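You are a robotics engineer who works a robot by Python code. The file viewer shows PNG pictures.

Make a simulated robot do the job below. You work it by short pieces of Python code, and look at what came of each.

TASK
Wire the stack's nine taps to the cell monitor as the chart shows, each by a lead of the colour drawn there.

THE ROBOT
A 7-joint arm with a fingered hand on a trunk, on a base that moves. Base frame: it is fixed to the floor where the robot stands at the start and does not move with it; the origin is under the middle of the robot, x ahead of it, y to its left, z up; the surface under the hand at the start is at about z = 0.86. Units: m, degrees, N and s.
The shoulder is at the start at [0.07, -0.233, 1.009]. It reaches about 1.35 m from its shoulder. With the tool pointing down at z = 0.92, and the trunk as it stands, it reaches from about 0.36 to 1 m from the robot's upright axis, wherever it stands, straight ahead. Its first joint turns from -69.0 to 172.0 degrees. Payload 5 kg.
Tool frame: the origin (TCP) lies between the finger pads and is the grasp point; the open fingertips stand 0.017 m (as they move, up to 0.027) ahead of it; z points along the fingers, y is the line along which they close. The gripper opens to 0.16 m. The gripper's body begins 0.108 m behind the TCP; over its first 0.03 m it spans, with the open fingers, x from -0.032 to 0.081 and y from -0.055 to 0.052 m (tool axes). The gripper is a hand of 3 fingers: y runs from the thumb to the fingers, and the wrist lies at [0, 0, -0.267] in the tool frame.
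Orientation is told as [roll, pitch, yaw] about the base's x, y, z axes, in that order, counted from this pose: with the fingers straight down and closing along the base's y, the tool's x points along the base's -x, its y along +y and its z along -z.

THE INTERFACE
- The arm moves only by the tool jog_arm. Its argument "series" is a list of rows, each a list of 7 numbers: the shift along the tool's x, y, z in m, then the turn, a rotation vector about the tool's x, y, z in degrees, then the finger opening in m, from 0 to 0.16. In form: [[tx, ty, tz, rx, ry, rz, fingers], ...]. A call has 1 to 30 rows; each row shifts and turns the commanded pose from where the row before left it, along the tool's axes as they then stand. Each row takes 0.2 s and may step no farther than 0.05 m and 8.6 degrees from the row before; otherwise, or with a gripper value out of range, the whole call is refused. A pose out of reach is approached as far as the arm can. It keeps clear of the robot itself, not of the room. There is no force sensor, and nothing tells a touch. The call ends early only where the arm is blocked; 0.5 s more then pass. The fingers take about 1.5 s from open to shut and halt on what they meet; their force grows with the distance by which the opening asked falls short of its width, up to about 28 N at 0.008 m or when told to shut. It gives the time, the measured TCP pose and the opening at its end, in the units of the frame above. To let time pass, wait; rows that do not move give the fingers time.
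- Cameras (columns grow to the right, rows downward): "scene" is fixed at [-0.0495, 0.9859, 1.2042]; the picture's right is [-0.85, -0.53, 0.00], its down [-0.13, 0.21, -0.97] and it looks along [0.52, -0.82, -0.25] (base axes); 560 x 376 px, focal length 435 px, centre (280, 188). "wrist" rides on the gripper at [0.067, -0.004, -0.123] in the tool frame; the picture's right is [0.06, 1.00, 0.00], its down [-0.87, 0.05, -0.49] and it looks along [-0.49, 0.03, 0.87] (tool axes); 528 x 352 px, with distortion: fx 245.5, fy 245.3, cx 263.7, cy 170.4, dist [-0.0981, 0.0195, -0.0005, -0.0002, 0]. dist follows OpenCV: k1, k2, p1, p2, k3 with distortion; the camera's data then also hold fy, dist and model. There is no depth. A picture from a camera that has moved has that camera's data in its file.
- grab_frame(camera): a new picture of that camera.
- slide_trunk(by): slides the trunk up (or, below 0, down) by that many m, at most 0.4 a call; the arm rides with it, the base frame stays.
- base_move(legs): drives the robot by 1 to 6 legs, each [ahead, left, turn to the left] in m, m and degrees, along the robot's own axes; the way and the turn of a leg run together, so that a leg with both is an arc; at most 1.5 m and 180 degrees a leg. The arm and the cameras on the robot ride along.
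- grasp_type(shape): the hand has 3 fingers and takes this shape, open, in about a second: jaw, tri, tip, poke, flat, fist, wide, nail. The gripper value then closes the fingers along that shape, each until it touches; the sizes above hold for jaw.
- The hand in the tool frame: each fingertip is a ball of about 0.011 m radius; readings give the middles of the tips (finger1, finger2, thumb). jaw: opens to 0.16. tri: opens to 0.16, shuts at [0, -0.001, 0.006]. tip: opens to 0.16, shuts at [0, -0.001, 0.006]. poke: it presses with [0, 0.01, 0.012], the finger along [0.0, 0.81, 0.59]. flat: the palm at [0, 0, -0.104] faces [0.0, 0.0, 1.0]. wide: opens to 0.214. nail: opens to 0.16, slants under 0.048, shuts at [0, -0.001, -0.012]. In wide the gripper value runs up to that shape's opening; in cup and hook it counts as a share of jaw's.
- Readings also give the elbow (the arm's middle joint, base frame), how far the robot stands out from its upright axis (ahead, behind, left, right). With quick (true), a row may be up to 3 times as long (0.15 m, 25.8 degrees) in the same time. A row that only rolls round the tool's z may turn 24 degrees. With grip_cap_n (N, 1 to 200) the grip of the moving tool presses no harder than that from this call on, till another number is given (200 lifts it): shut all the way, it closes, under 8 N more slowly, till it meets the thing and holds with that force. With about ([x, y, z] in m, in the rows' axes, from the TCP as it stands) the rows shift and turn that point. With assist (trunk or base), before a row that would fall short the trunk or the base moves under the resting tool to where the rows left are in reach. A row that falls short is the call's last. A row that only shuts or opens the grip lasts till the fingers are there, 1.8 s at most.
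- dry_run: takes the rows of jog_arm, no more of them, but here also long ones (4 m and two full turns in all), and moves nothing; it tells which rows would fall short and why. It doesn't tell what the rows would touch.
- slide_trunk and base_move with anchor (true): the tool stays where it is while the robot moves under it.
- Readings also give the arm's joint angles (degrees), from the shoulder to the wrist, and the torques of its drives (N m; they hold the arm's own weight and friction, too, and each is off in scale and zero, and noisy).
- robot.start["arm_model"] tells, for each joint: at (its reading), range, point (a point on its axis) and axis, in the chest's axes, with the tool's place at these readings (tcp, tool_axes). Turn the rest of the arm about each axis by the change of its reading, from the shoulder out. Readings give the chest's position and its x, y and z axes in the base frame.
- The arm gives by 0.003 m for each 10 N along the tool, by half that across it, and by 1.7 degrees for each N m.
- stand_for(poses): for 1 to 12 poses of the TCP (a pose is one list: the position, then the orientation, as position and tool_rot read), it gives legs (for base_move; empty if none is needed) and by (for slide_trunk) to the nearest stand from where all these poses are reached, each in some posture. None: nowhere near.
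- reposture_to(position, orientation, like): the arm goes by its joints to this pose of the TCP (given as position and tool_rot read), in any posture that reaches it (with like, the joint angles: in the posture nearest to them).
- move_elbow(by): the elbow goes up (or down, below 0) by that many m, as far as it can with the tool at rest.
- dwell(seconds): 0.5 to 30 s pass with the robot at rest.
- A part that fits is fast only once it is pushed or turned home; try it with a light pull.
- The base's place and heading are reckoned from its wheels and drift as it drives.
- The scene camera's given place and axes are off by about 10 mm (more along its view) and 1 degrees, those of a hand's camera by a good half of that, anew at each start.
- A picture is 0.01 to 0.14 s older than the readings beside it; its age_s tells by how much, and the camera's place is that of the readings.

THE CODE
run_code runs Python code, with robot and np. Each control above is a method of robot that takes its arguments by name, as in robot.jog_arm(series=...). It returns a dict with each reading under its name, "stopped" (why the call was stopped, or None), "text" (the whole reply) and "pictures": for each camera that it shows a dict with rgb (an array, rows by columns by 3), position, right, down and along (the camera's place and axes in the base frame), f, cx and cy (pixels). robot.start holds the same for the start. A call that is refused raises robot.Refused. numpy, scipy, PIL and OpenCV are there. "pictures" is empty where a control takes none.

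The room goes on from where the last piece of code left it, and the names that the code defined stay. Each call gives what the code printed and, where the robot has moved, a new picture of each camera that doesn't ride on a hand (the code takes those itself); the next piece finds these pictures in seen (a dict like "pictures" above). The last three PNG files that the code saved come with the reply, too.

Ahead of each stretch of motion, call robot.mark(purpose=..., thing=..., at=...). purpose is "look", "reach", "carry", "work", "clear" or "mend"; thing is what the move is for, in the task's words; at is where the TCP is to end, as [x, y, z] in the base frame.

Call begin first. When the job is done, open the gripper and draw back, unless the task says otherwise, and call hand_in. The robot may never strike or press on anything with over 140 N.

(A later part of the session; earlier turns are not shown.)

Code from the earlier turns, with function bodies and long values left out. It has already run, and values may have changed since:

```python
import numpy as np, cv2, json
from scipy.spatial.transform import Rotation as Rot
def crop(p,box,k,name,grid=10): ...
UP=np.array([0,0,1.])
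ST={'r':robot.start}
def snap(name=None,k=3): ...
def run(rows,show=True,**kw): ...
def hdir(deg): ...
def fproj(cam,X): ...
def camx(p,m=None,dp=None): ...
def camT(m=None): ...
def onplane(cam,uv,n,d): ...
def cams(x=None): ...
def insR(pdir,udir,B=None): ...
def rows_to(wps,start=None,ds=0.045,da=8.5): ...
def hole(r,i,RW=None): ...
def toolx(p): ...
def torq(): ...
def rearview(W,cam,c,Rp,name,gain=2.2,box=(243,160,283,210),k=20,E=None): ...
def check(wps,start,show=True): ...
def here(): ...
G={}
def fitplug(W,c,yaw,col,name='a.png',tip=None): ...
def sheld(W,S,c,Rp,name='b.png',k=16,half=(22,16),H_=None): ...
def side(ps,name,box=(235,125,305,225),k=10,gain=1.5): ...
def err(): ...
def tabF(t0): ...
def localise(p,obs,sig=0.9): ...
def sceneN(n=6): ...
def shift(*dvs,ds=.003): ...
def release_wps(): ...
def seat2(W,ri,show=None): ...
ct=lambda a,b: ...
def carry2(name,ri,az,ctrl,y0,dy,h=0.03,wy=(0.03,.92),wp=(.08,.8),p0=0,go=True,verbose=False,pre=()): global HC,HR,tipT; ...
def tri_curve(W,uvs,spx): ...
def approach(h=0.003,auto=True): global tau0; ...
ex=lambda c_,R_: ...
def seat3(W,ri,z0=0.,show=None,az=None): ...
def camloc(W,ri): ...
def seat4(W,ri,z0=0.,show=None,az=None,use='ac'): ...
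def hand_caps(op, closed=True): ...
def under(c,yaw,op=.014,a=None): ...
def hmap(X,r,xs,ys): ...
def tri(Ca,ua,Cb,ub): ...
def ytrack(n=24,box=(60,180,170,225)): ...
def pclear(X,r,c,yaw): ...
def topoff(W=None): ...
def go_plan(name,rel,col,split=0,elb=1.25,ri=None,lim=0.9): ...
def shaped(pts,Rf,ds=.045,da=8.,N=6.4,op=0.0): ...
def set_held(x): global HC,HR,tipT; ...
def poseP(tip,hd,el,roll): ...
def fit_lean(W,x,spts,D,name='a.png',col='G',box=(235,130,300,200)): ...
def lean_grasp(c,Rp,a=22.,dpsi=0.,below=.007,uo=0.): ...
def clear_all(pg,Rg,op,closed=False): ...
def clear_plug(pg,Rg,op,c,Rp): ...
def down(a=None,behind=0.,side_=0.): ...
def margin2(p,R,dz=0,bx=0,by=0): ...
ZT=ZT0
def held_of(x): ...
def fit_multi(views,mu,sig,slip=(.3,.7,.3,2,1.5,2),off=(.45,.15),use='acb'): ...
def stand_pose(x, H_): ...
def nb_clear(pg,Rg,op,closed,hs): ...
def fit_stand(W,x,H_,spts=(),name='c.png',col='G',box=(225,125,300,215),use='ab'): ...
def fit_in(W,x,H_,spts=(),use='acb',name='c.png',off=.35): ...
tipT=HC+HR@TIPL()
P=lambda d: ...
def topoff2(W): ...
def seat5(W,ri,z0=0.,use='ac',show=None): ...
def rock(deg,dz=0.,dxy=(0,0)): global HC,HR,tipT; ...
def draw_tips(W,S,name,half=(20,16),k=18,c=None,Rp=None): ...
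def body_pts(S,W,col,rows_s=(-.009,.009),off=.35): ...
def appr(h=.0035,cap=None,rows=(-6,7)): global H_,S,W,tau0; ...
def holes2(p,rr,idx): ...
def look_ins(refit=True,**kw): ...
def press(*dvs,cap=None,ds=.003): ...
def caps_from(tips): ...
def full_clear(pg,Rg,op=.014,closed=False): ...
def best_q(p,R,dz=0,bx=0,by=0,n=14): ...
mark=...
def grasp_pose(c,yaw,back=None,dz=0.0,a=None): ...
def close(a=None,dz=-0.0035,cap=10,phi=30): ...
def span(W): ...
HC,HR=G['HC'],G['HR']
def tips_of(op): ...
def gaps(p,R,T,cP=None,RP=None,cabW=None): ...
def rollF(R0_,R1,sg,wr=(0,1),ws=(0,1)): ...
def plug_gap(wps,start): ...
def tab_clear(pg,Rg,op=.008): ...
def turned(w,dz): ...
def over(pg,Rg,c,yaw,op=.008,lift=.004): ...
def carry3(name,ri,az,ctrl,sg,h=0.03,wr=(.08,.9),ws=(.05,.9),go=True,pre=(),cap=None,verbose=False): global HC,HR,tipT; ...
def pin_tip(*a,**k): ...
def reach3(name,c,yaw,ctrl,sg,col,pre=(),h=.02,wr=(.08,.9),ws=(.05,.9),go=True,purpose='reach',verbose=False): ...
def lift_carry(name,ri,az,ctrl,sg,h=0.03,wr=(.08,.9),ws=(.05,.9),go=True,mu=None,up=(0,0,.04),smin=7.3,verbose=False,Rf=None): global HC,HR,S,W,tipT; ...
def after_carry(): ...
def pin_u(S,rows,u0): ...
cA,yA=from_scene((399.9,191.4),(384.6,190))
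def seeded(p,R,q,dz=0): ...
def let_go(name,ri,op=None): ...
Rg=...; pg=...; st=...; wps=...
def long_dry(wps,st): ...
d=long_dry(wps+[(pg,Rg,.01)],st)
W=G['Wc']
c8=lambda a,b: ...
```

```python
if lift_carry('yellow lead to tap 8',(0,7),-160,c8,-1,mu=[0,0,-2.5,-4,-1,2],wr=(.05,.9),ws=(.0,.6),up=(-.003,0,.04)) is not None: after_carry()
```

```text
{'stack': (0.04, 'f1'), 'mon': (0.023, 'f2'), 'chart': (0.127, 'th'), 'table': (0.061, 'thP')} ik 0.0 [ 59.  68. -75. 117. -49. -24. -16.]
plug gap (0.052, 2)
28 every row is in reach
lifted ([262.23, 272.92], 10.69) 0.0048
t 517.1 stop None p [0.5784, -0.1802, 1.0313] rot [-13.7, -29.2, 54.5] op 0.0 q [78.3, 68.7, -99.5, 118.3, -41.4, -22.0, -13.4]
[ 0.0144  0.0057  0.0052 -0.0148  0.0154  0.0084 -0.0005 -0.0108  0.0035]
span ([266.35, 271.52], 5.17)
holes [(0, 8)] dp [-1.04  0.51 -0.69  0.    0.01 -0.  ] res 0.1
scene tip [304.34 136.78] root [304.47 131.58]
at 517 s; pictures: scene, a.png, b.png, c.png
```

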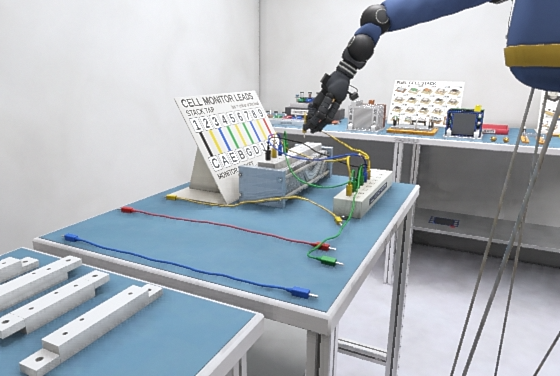

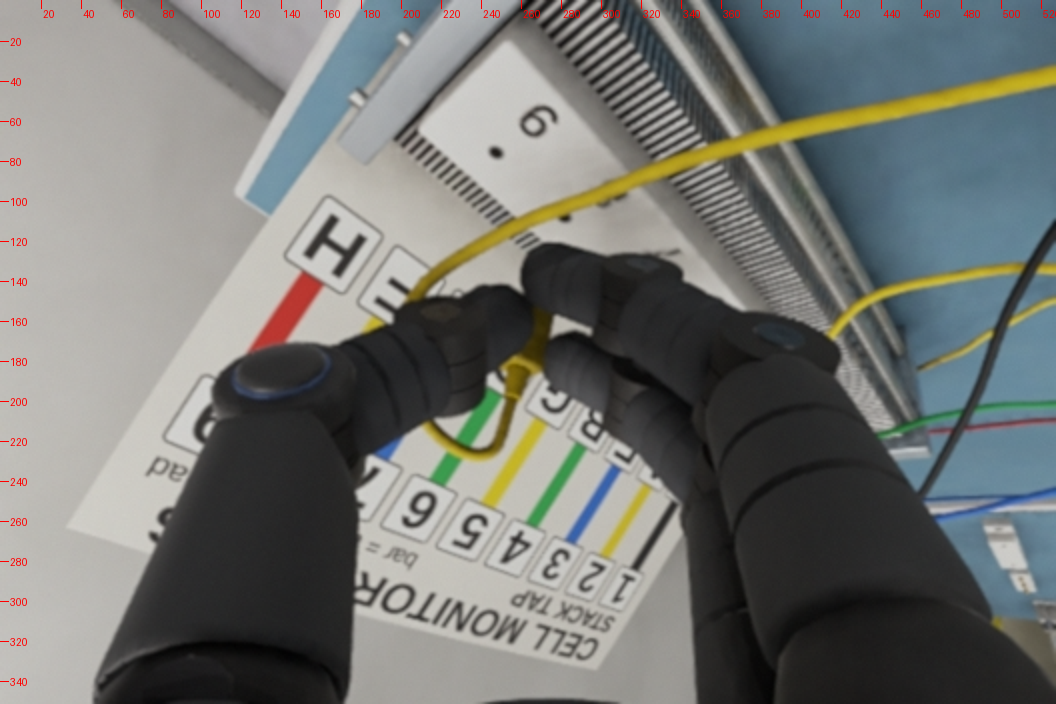

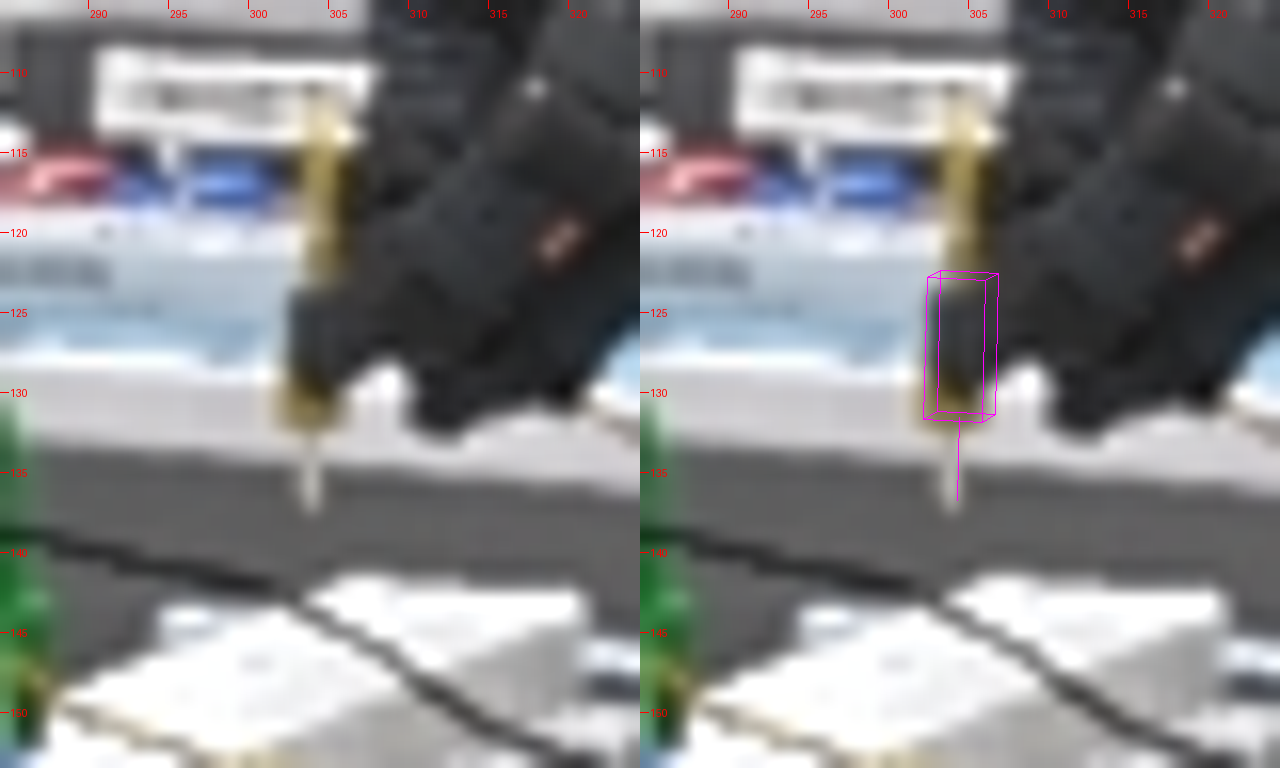

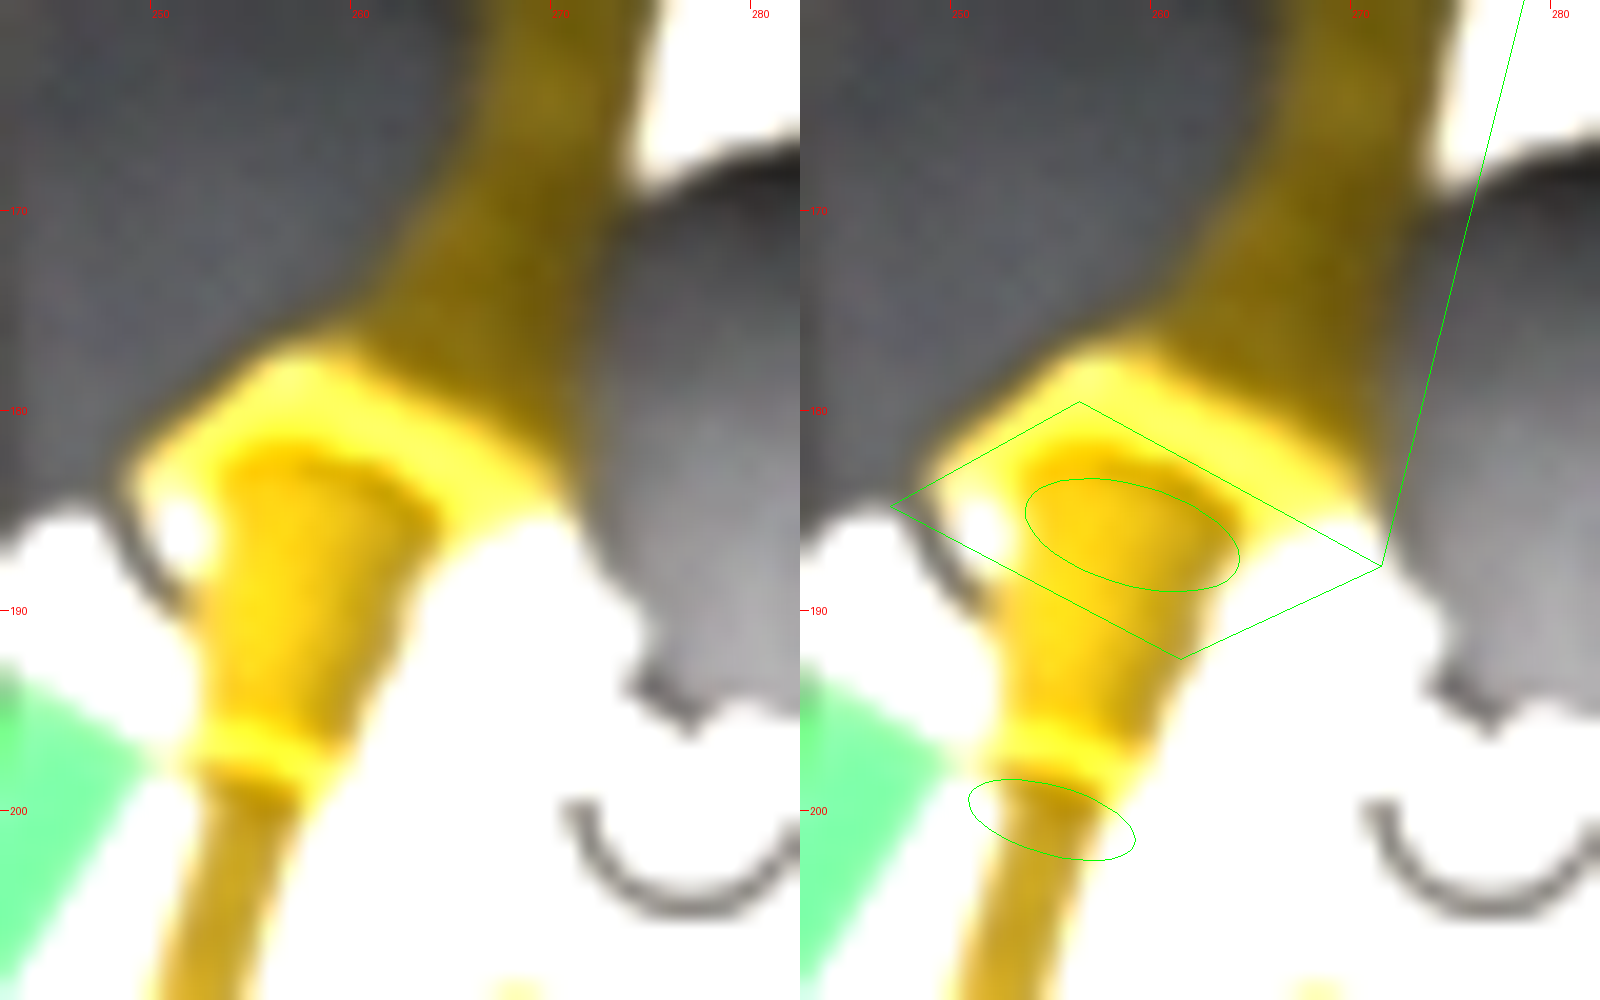

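```python
W,S=G['Ws'],sceneN(4); G['Ss']=S
ob=holes2(W,0,range(9)); print(ob); localise(W,ob)
pu=pin_u(S,(135,136,137),304); print(pu); print(S['f32'][133:140,301:308].mean(2).round())
ch=(S['f32'][...,0]+S['f32'][...,1])/2-S['f32'][...,2]; print(ch[[116,118,120,130,131,132],300:309].round())
sp0=[(.026,(float(pu.mean()),136),(.12,9)),(.0295,(304,137.7),(9,.3))]
fit_multi([(W,sp0)],np.array([1,0,-3.5,-4,-1,2.]),[1.5,1.5,1.5,6,4,4],off=(.05,.1),use='acrb'); W0=W
rearview(W,camT(),HC,HR,'c.png',1.5); sheld(W,S,HC,HR,half=(20,24),k=16)
```

```text
[(0, 8, {'position': array([ 0.4917, -0.2593,  1.1037]), 'right': array([-0.7543,  0.6125, -0.2363]), 'down': array([0.1722, 0.5319, 0.8291]), 'along': array([ 0.6335,  0.5848, -0.5067]), 'f': 245.5, 'cx': 263.7, 'cy': 170.4, 'fy': 245.3, 'dist': array([-0.0981,  0.0195, -0.0005, -0.0002,  0.    ]), 'model': 'radial', 'age_s': 0.052, 'rgb': array([[[174, 169, 165],
        [173, 168, 164],
        [174, 169, 164],
        ...,
        [ 82, 107, 124],
        [ 81, 106, 124],
        [ 80, 104, 122]],

       [[172, 168, 165],
        [173, 169, 165],
        [174, 170, 165],
        ...,
        [ 80, 104, 121],
        [ 80, 104, 122],
        [ 80, 105, 123]],

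       [[172, 169, 165],
        [172, 168, 164],
        [173, 169, 165],
        ...,
        [ 80, 104, 121],
        [ 78, 103, 120],
        [ 79, 104, 122]],

       ...,

       [[194, 193, 188],
        [192, 190, 185],
        [193, 191, 187],
        ...,
        [ 38,  36,  36],
        [ 41,  39,  38],
        [ 41,  40,  38]],

       [[193, 191, 186],
        [193, 191, 187],
        [191, 190, 186],
        ...,
        [ 39,  37,  37],
        [ 39,  38,  37],
        [ 40,  39,  38]],

       [[193, 191, 188],
        [194, 192, 188],
        [192, 190, 186],
        ...,
        [ 38,  37,  37],
        [ 39,  38,  37],
        [ 38,  37,  36]]], shape=(352, 528, 3), dtype=uint8), 'tcp': (array([ 0.5784, -0.1802,  1.0313]), array([[-0.5069, -0.7239,  0.4681],
       [-0.7107,  0.6582,  0.2483],
       [-0.4879, -0.2067, -0.8481]])), 'op': 0.0, 'tips': [[0.0144, 0.0057, 0.0052], [-0.0148, 0.0154, 0.0084], [-0.0005, -0.0108, 0.0035]], 'id': 251, 'dp': array([-1.0359,  0.5062, -0.6925,  0.0032,  0.0076, -0.0026])}, array([247.6036,  75.8376]))]
holes [(0, 8)] dp [-1.03  0.51 -0.69  0.    0.01 -0.  ] res 0.1
[303.77 303.87 303.97]
[[206. 206. 192. 164. 202. 209. 210.]
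 [172. 172. 174. 172. 185. 196. 204.]
 [ 96.  96. 124. 173. 112. 114. 119.]
 [ 88.  88. 120. 175. 100.  84.  87.]
 [ 93.  91. 102. 147. 100.  91.  93.]
 [ 94.  94.  92. 100.  94.  96.  96.]
 [ 94.  94.  94.  95.  95.  96.  96.]]
[[-58. -40. -11.  24.  55.  62.  38.  13.   2.]
 [-72. -52. -20.  13.  41.  48.  30.   9.   0.]
 [-20. -17.  -8.  10.  33.  42.  26.   6.  -1.]
 [ -2.   9.  26.  37.  33.  20.   8.   0.  -3.]
 [ -0.  10.  29.  44.  44.  31.  14.   2.  -2.]
 [ -2.   6.  19.  32.  35.  25.  11.   2.  -2.]]
[[ 1.9  0.  -3.4 -3.8  0.3  2.7]] off 0.05 tip-hole [ 3.58  1.09 23.6 ] +- [0.5 0.6 0.8]
scene tip [303.76 137.34] root [303.99 132.16]
at 517 s; pictures: c.png, b.png
```

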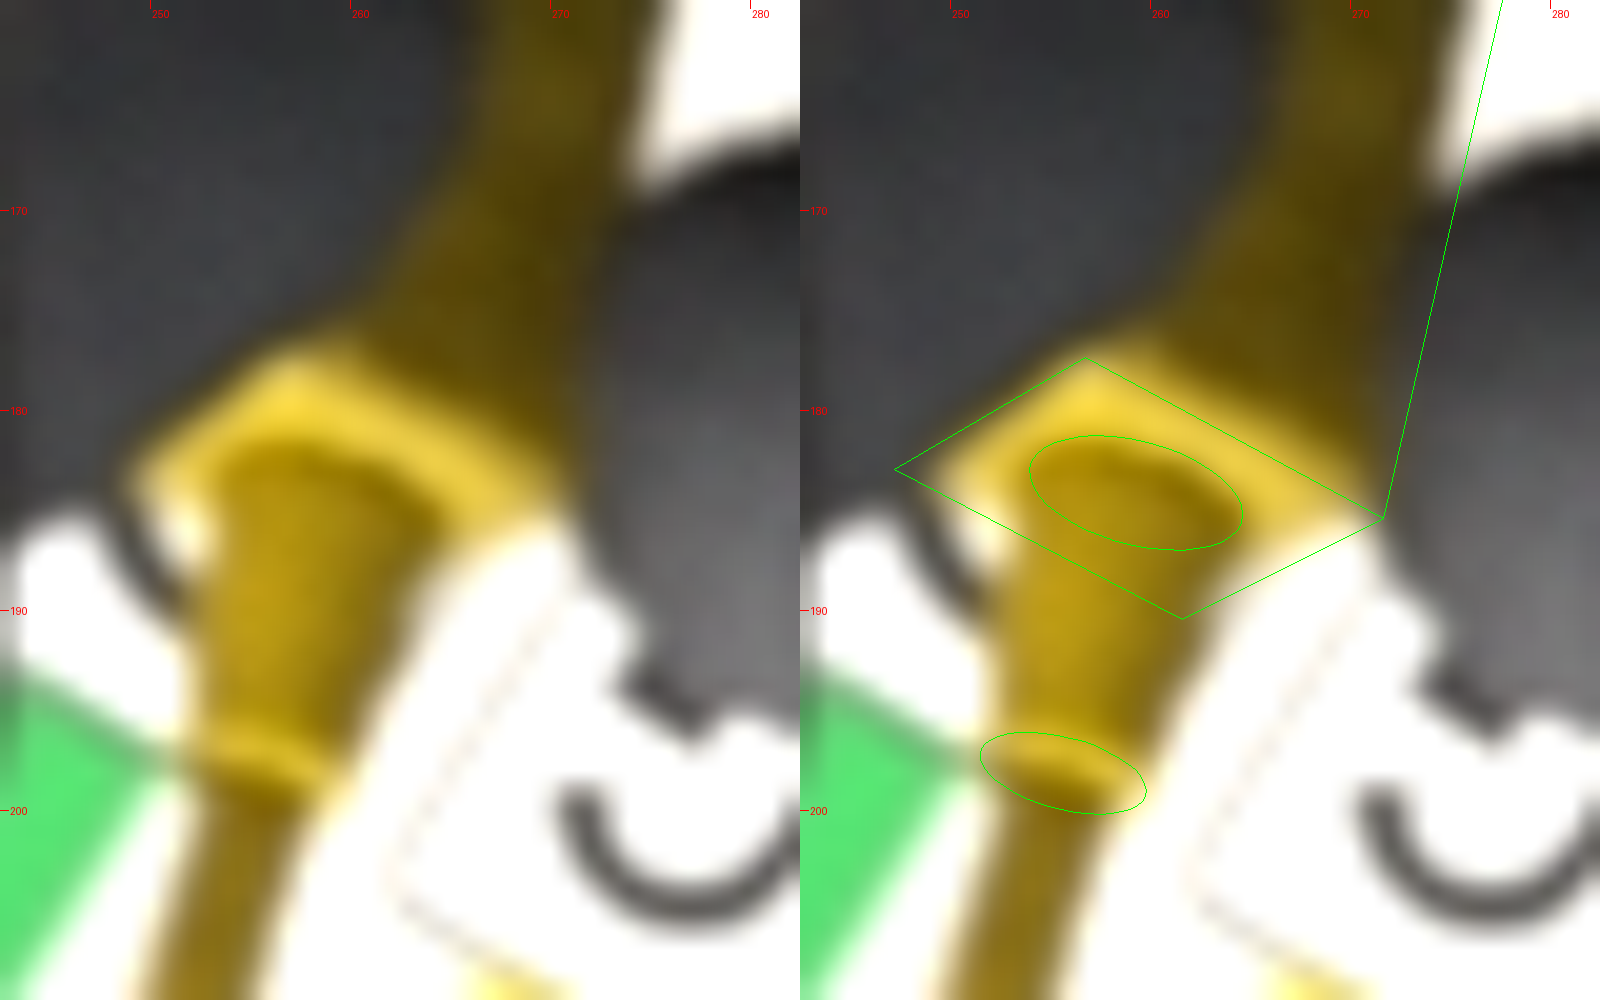

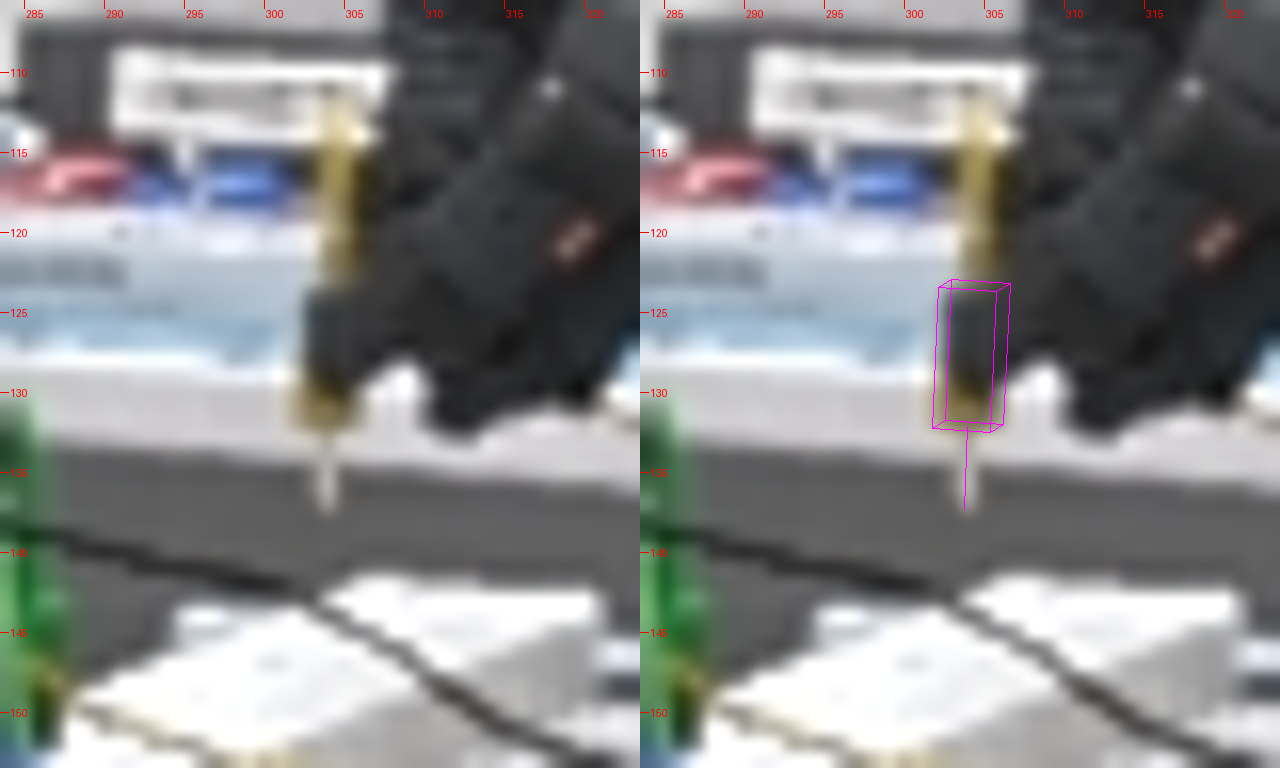

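```python
mark('carry','yellow lead to tap 8',G['H']+[-.01,-.01,.04])
H_=G['H']; t,R=here(); Ri=insR(HR[:,0],hdir(G['az'])); pS=H_+[0,0,.004]-Ri@tipT
run(rows_to([(pS+[0,0,.006],Ri,0.0,.02),(pS,Ri,0.0,.007)],start=(t,R),da=5),False); tau0=torq(); W=snap(); S=sceneN(3); G['Wa'],G['Sa']=W,S
localise(W,holes2(W,0,range(9))); crop(W,(0,0,528,352),2,'a.png',grid=20)
print((err()*1e3).round(2),np.ravel(W['tips']),span(W)); sheld(W,S,HC,HR,half=(14,18),k=22,H_=H_); rearview(W,camT(),HC,HR,'c.png',1.5); print(fproj(cams(),H_))
print(np.arange(301,309)); 
for v in range(137,148): print(v,S['f32'][v,301:309,1].round().astype(int),G['Ss']['f32'][v,301:309,1].round().astype(int))
```

```text
holes [(0, 8)] dp [-0.22  0.02 -0.32 -0.    0.   -0.  ] res 0.1
[-1.44  0.35  6.76] [ 0.0146  0.0078  0.0047 -0.0148  0.0135  0.0085 -0.0005 -0.0108  0.0035] ([265.54, 271.0], 5.46)
scene tip [305.18 142.89] root [305.32 137.73]
[[304.7721 144.9984]]
[301 302 303 304 305 306 307 308]
137 [ 96 100 115  85  85  92 114 102] [ 93  92 102 148 100  91  93  93]
138 [ 97  98 108 112 135 113 102 100] [ 94  93  92 100  94  95  96  96]
139 [ 96  97  98 105 143 114  99  97] [94 94 93 95 95 96 96 96]
140 [ 99  99  98 103 138 104  90  91] [96 95 95 96 94 91 89 89]
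141 [101 101  99 106 125 120 121 120] [ 96  96  94  90  86 108 118 118]
142 [ 56  83  91 118 167 220 245 243] [ 54  80  90 110 147 217 240 238]
143 [ 95 101  89 178 255 255 255 255] [ 95 101  92 183 255 255 255 255]
144 [226 241 167 112 142 236 255 253] [226 240 168 119 144 242 255 255]
145 [255 255 254 208 141 131 159 243] [255 255 255 226 155 138 165 245]
146 [253 254 240 235 235 227 146 122] [250 252 252 254 251 238 158 131]
147 [236 249 234 230 228 238 228 180] [231 248 248 245 238 248 244 212]
at 519 s; pictures: scene, a.png, b.png, c.png
```

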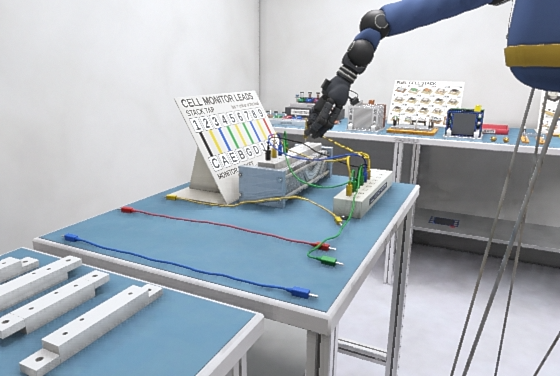

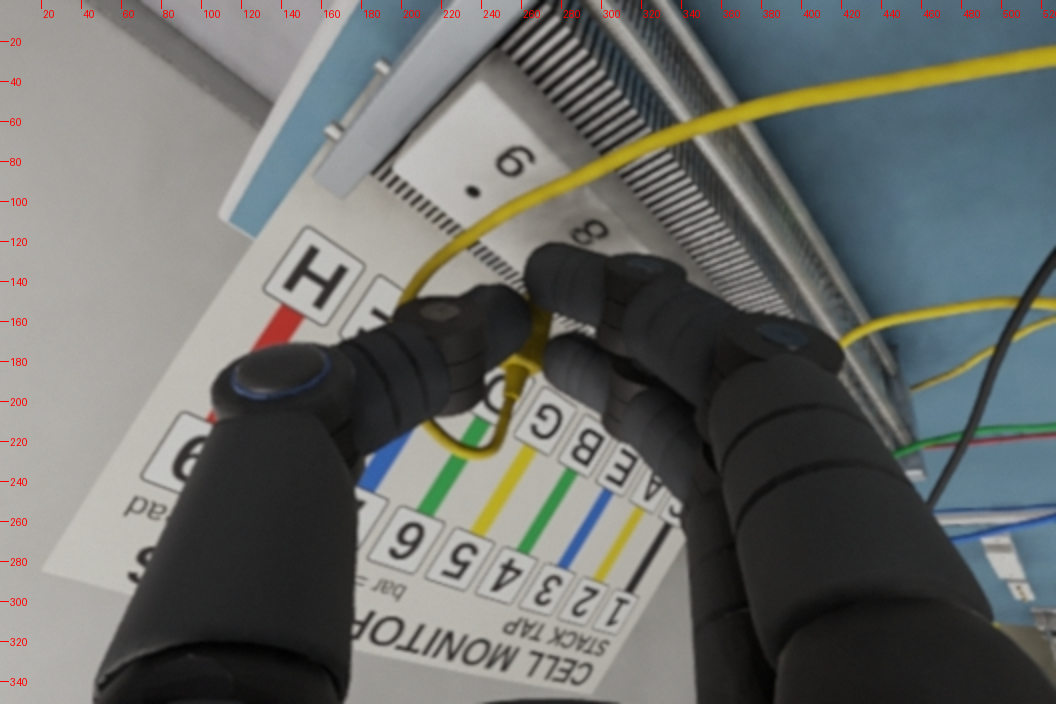

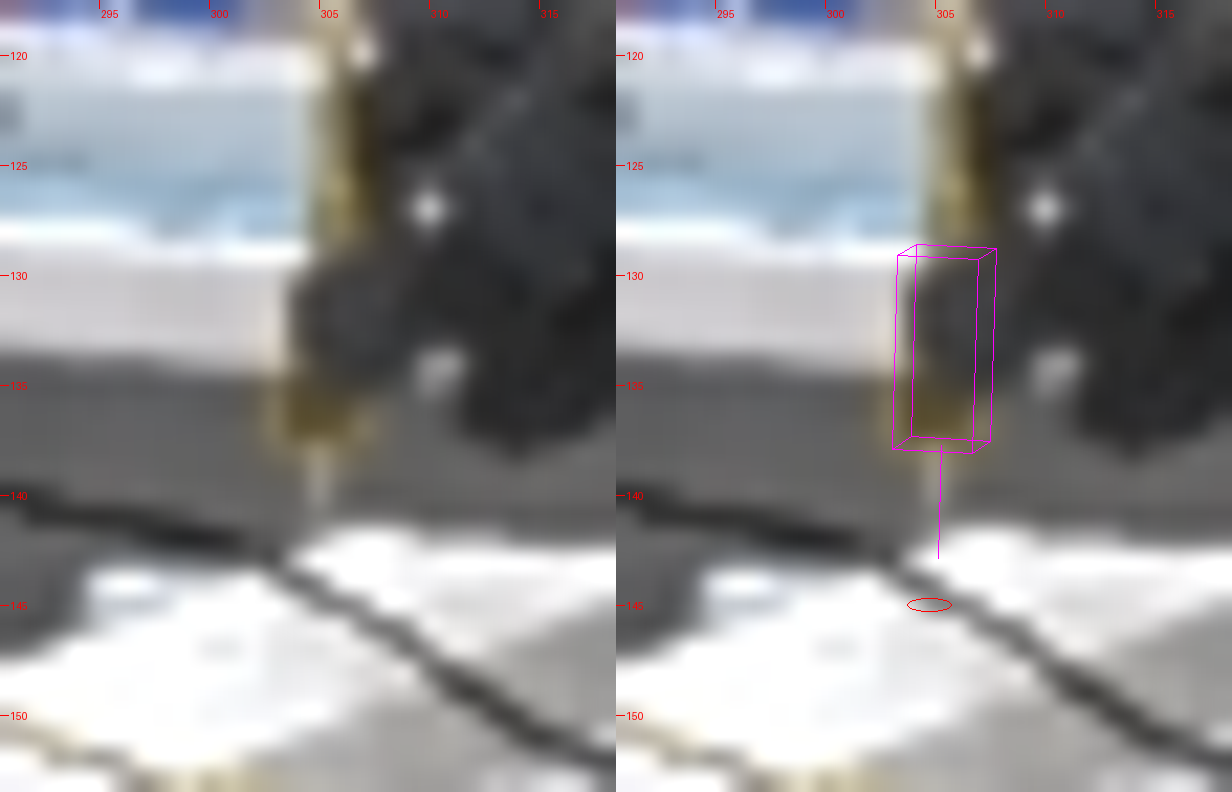

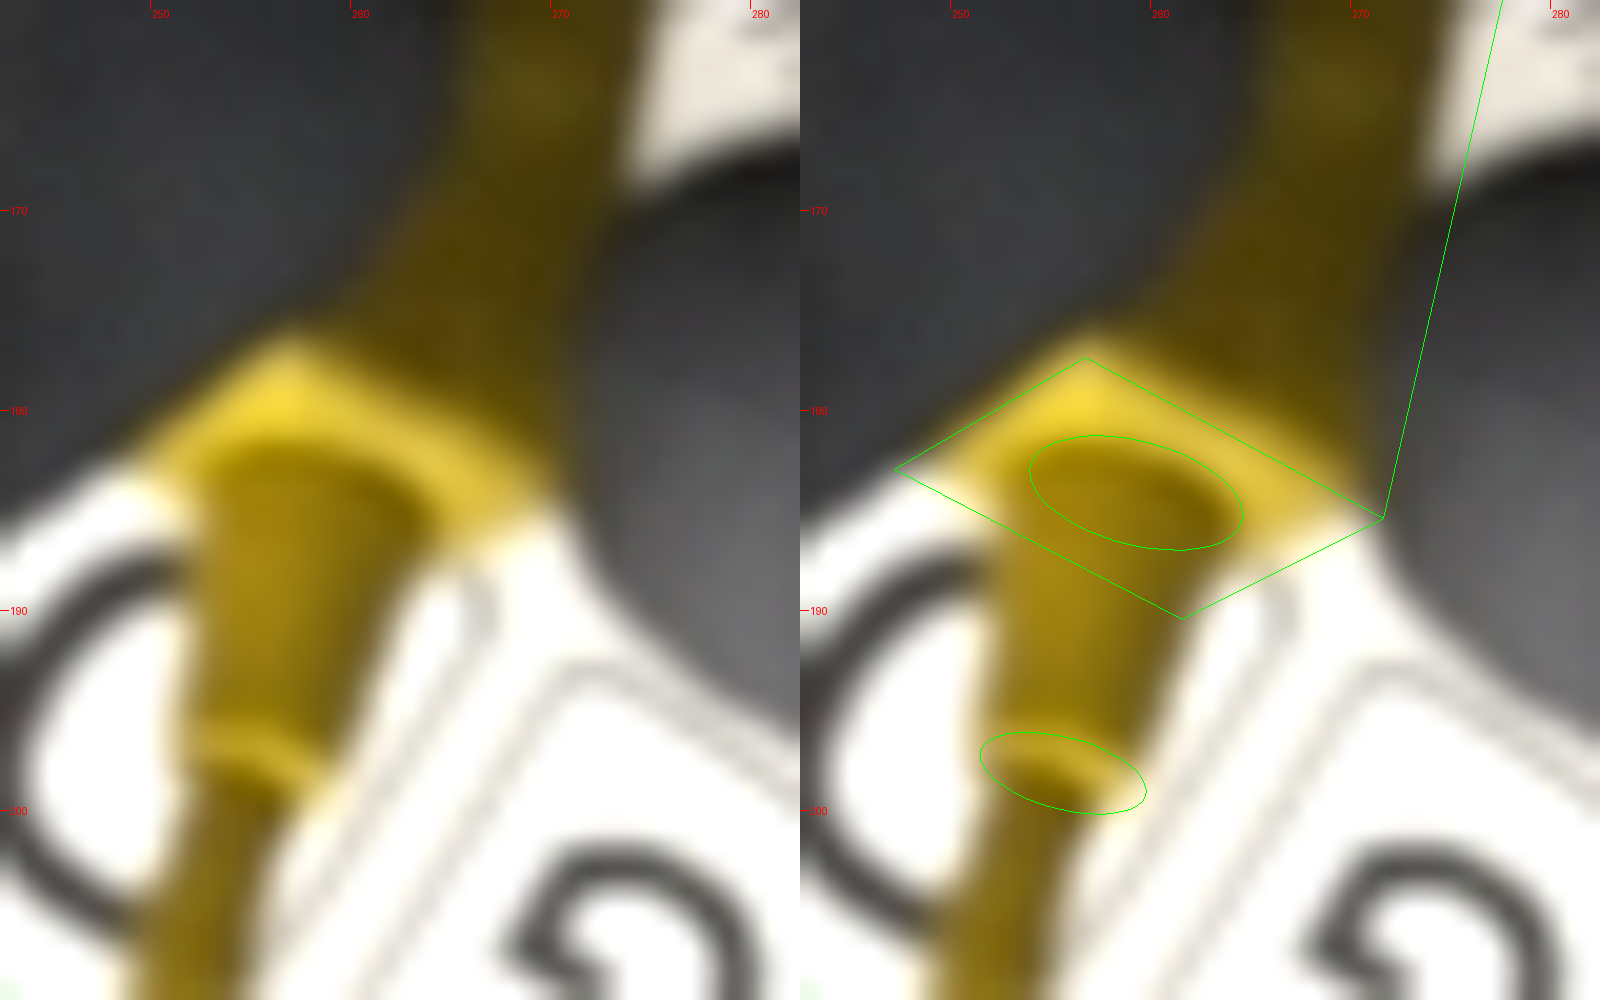

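```python
pu=pin_u(S,(139,140),305); print(pu)
sp1=[(.019,(float(pu.mean()),139.5),(.12,9)),(.0135,(305,137.8),(9,.4))]
fit_multi([(W0,sp0),(W,sp1)],np.array([1,0,-3.5,-4,-1,2.]),[1.5,1.5,1.5,6,4,4],off=(.05,.1),use='acrb')
e=err()*1e3; print(e)
if np.abs(e[:2]).max()<3:
    mark('work','yellow plug into tap 8',G['H']+[-.01,-.01,.022])
    W=shift([-e[0],-e[1],-(e[2]-2.2)],[0,0,-5.9],ds=.005); print(span(W))
```

```text
[305.14 305.06]
[[ 2.   0.  -3.5 -4.2  0.3  2.6]
 [ 1.9  0.2 -3.6 -4.3  1.   2.1]] off 0.05 tip-hole [-0.89  0.81  6.8 ] +- [0.6 0.7 0.6]
[-0.8916  0.806   6.7981]
holes [] dp [0.  0.3 0.  0.  0.  0. ] res None
tip-hole [ 1.08 -0.57 -3.3 ] F [-0.7 -0.6  0.8] tips y [ 0.0078  0.0135 -0.0108]
scene tip [304.53 145.99] root [304.74 140.86]
scene hole [304.77 145.  ]
([265.67, 271.17], 5.5)
at 521 s; pictures: scene, b.png, c.png
```

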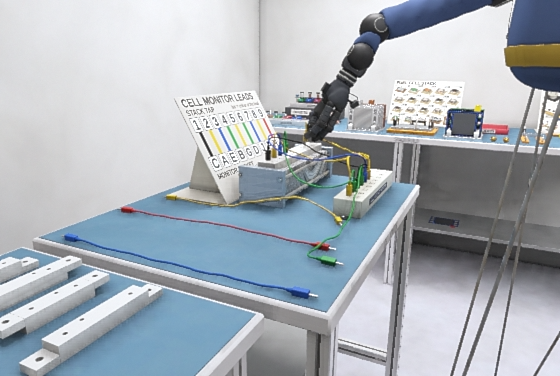

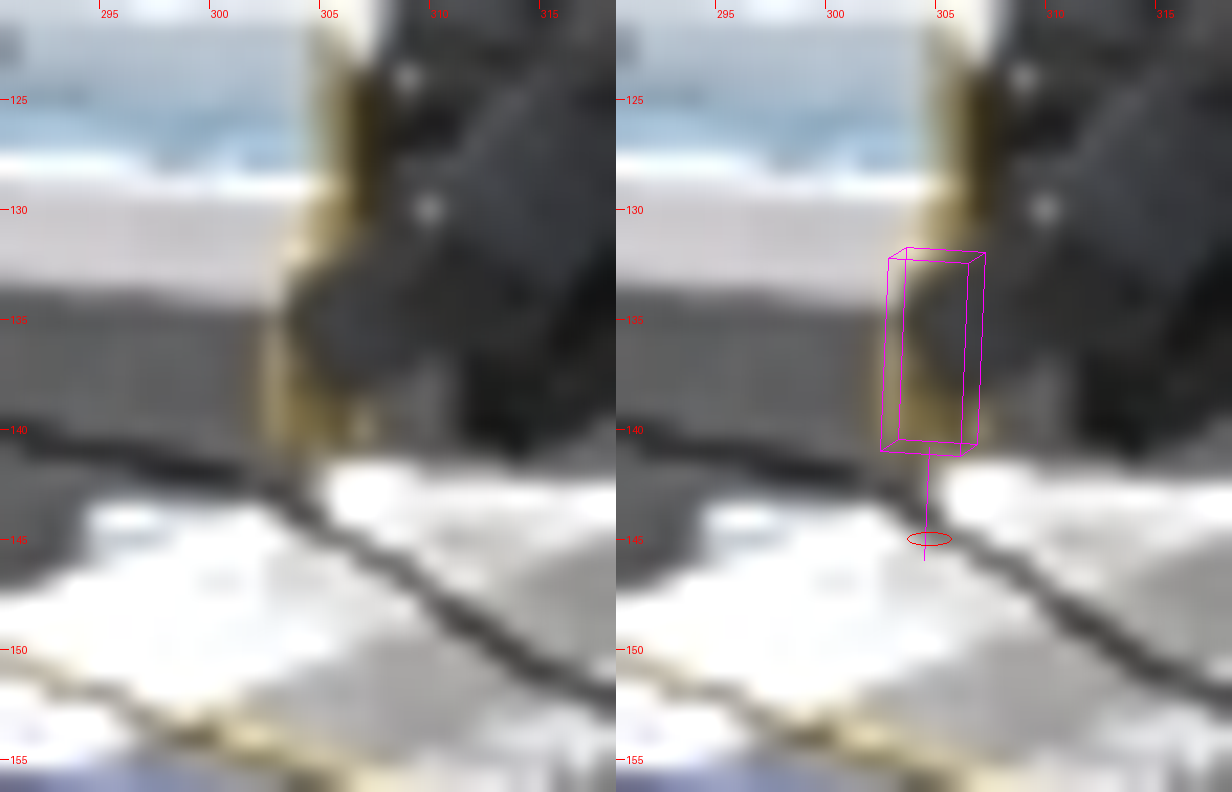

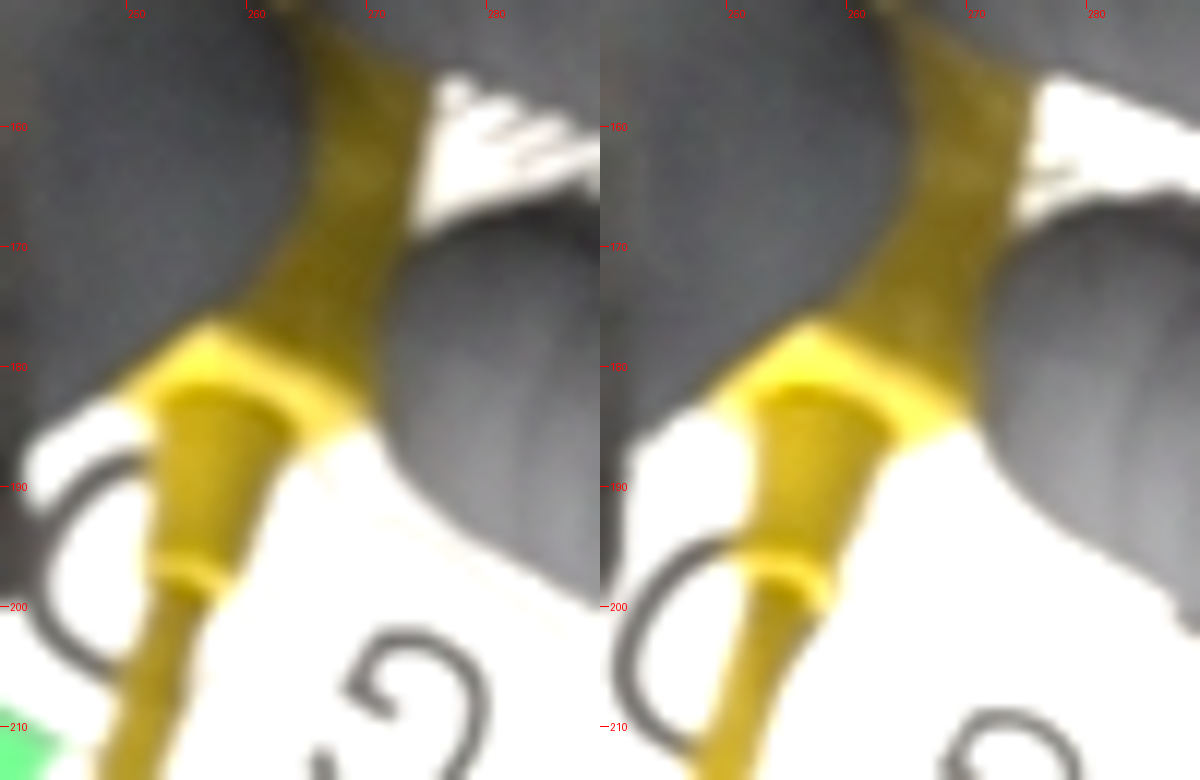

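```python
W,o=press([0,.4,-3],[0,0,-8.7],cap=200)
t,R=toolx(W); print('tips above top',((t+np.array(W['tips'])@R.T)[:,2]-G['H'][2]).round(4)); crop(W,(0,0,528,352),2,'a.png',grid=20)
```

```text
holes [] dp [0.  0.3 0.  0.  0.  0. ] res None
tip-hole [ -0.66   0.32 -11.66] F [0.5 0.3 9.6] tips y [ 0.0025  0.0135 -0.0083]
scene tip [304.82 148.77] root [305.05 143.64]
scene hole [304.77 145.  ]
top off xy, proud [-1.54  0.59  5.33] slip in picture [ 0.89 -1.14]
tips above top [0.0153 0.0231 0.0243]
at 522 s; pictures: scene, b.png, c.png, a.png
```

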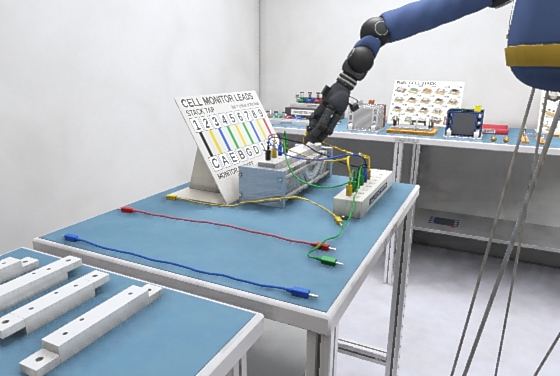

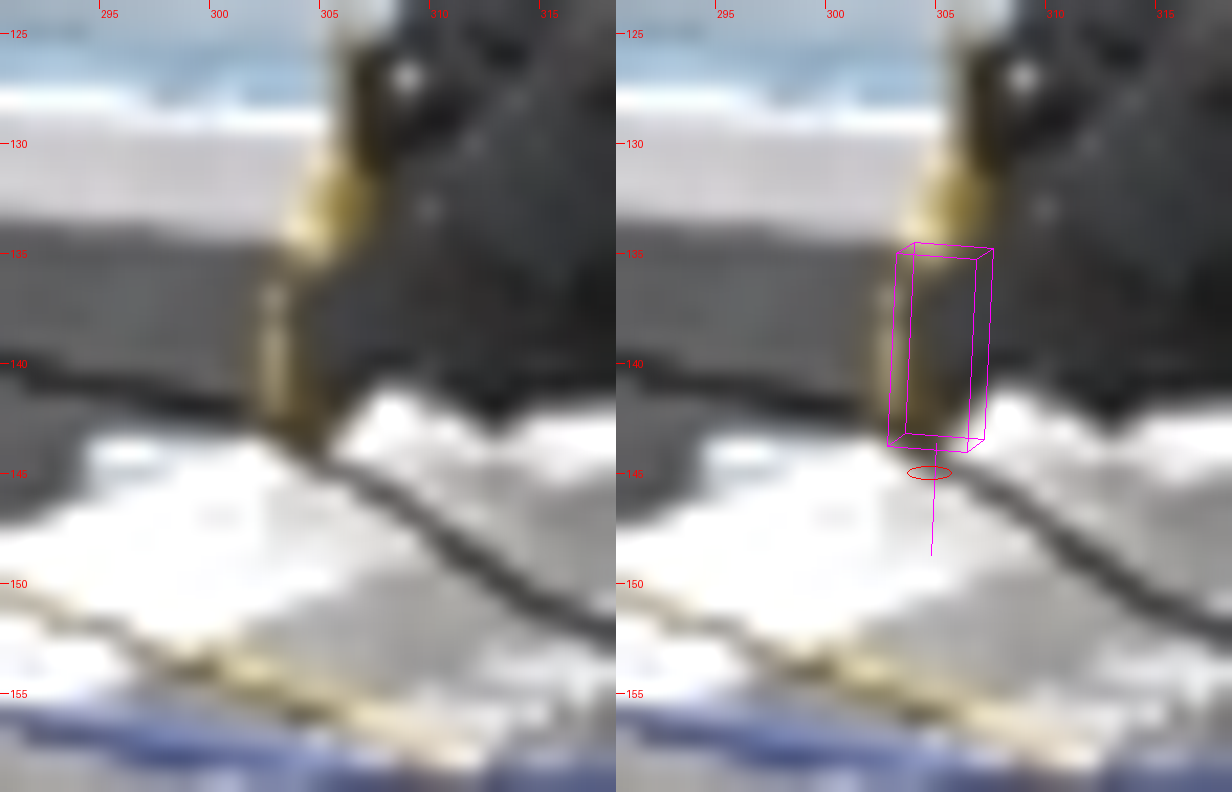

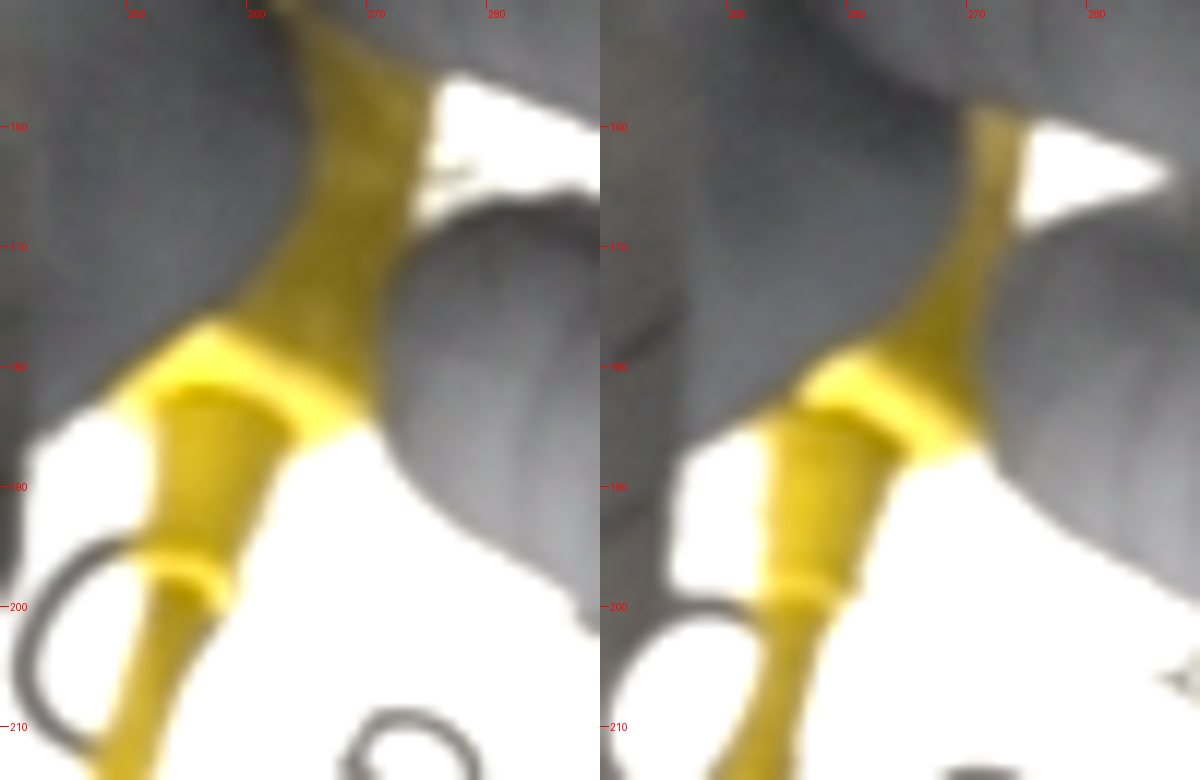

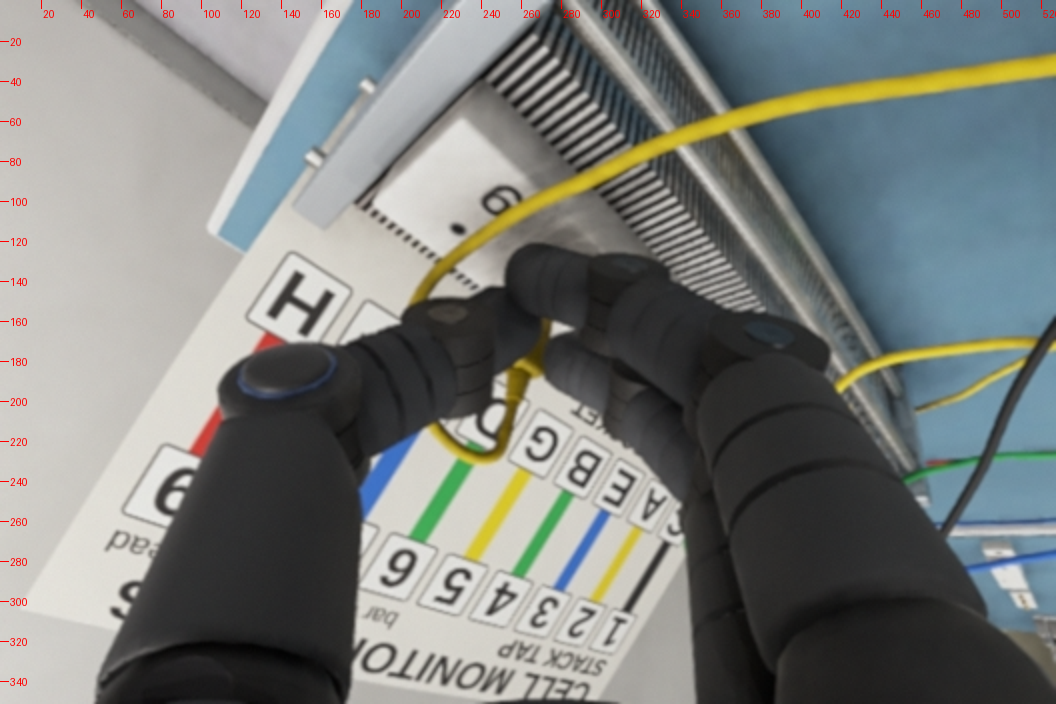

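```python
W,o=press([1.3,0,-3],[.3,0,-6])
t,R=toolx(W); print('tips above top',((t+np.array(W['tips'])@R.T)[:,2]-G['H'][2]).round(4),W['op'])
```

```text
holes [(0, 8)] dp [-0.21 -0.   -0.4   0.    0.   -0.  ] res 0.1
tip-hole [ -2.6    0.25 -15.8 ] F [-11.8   0.8  17.9] tips y [ 0.0032  0.0087 -0.0067]
scene tip [305.35 150.15] root [305.56 145.03]
scene hole [304.77 145.  ]
top off xy, proud [-3.15 -0.19  0.19] slip in picture [0. 0.]
tips above top [0.0131 0.0229 0.0204] 0.0
at 524 s; pictures: scene, b.png, c.png
```

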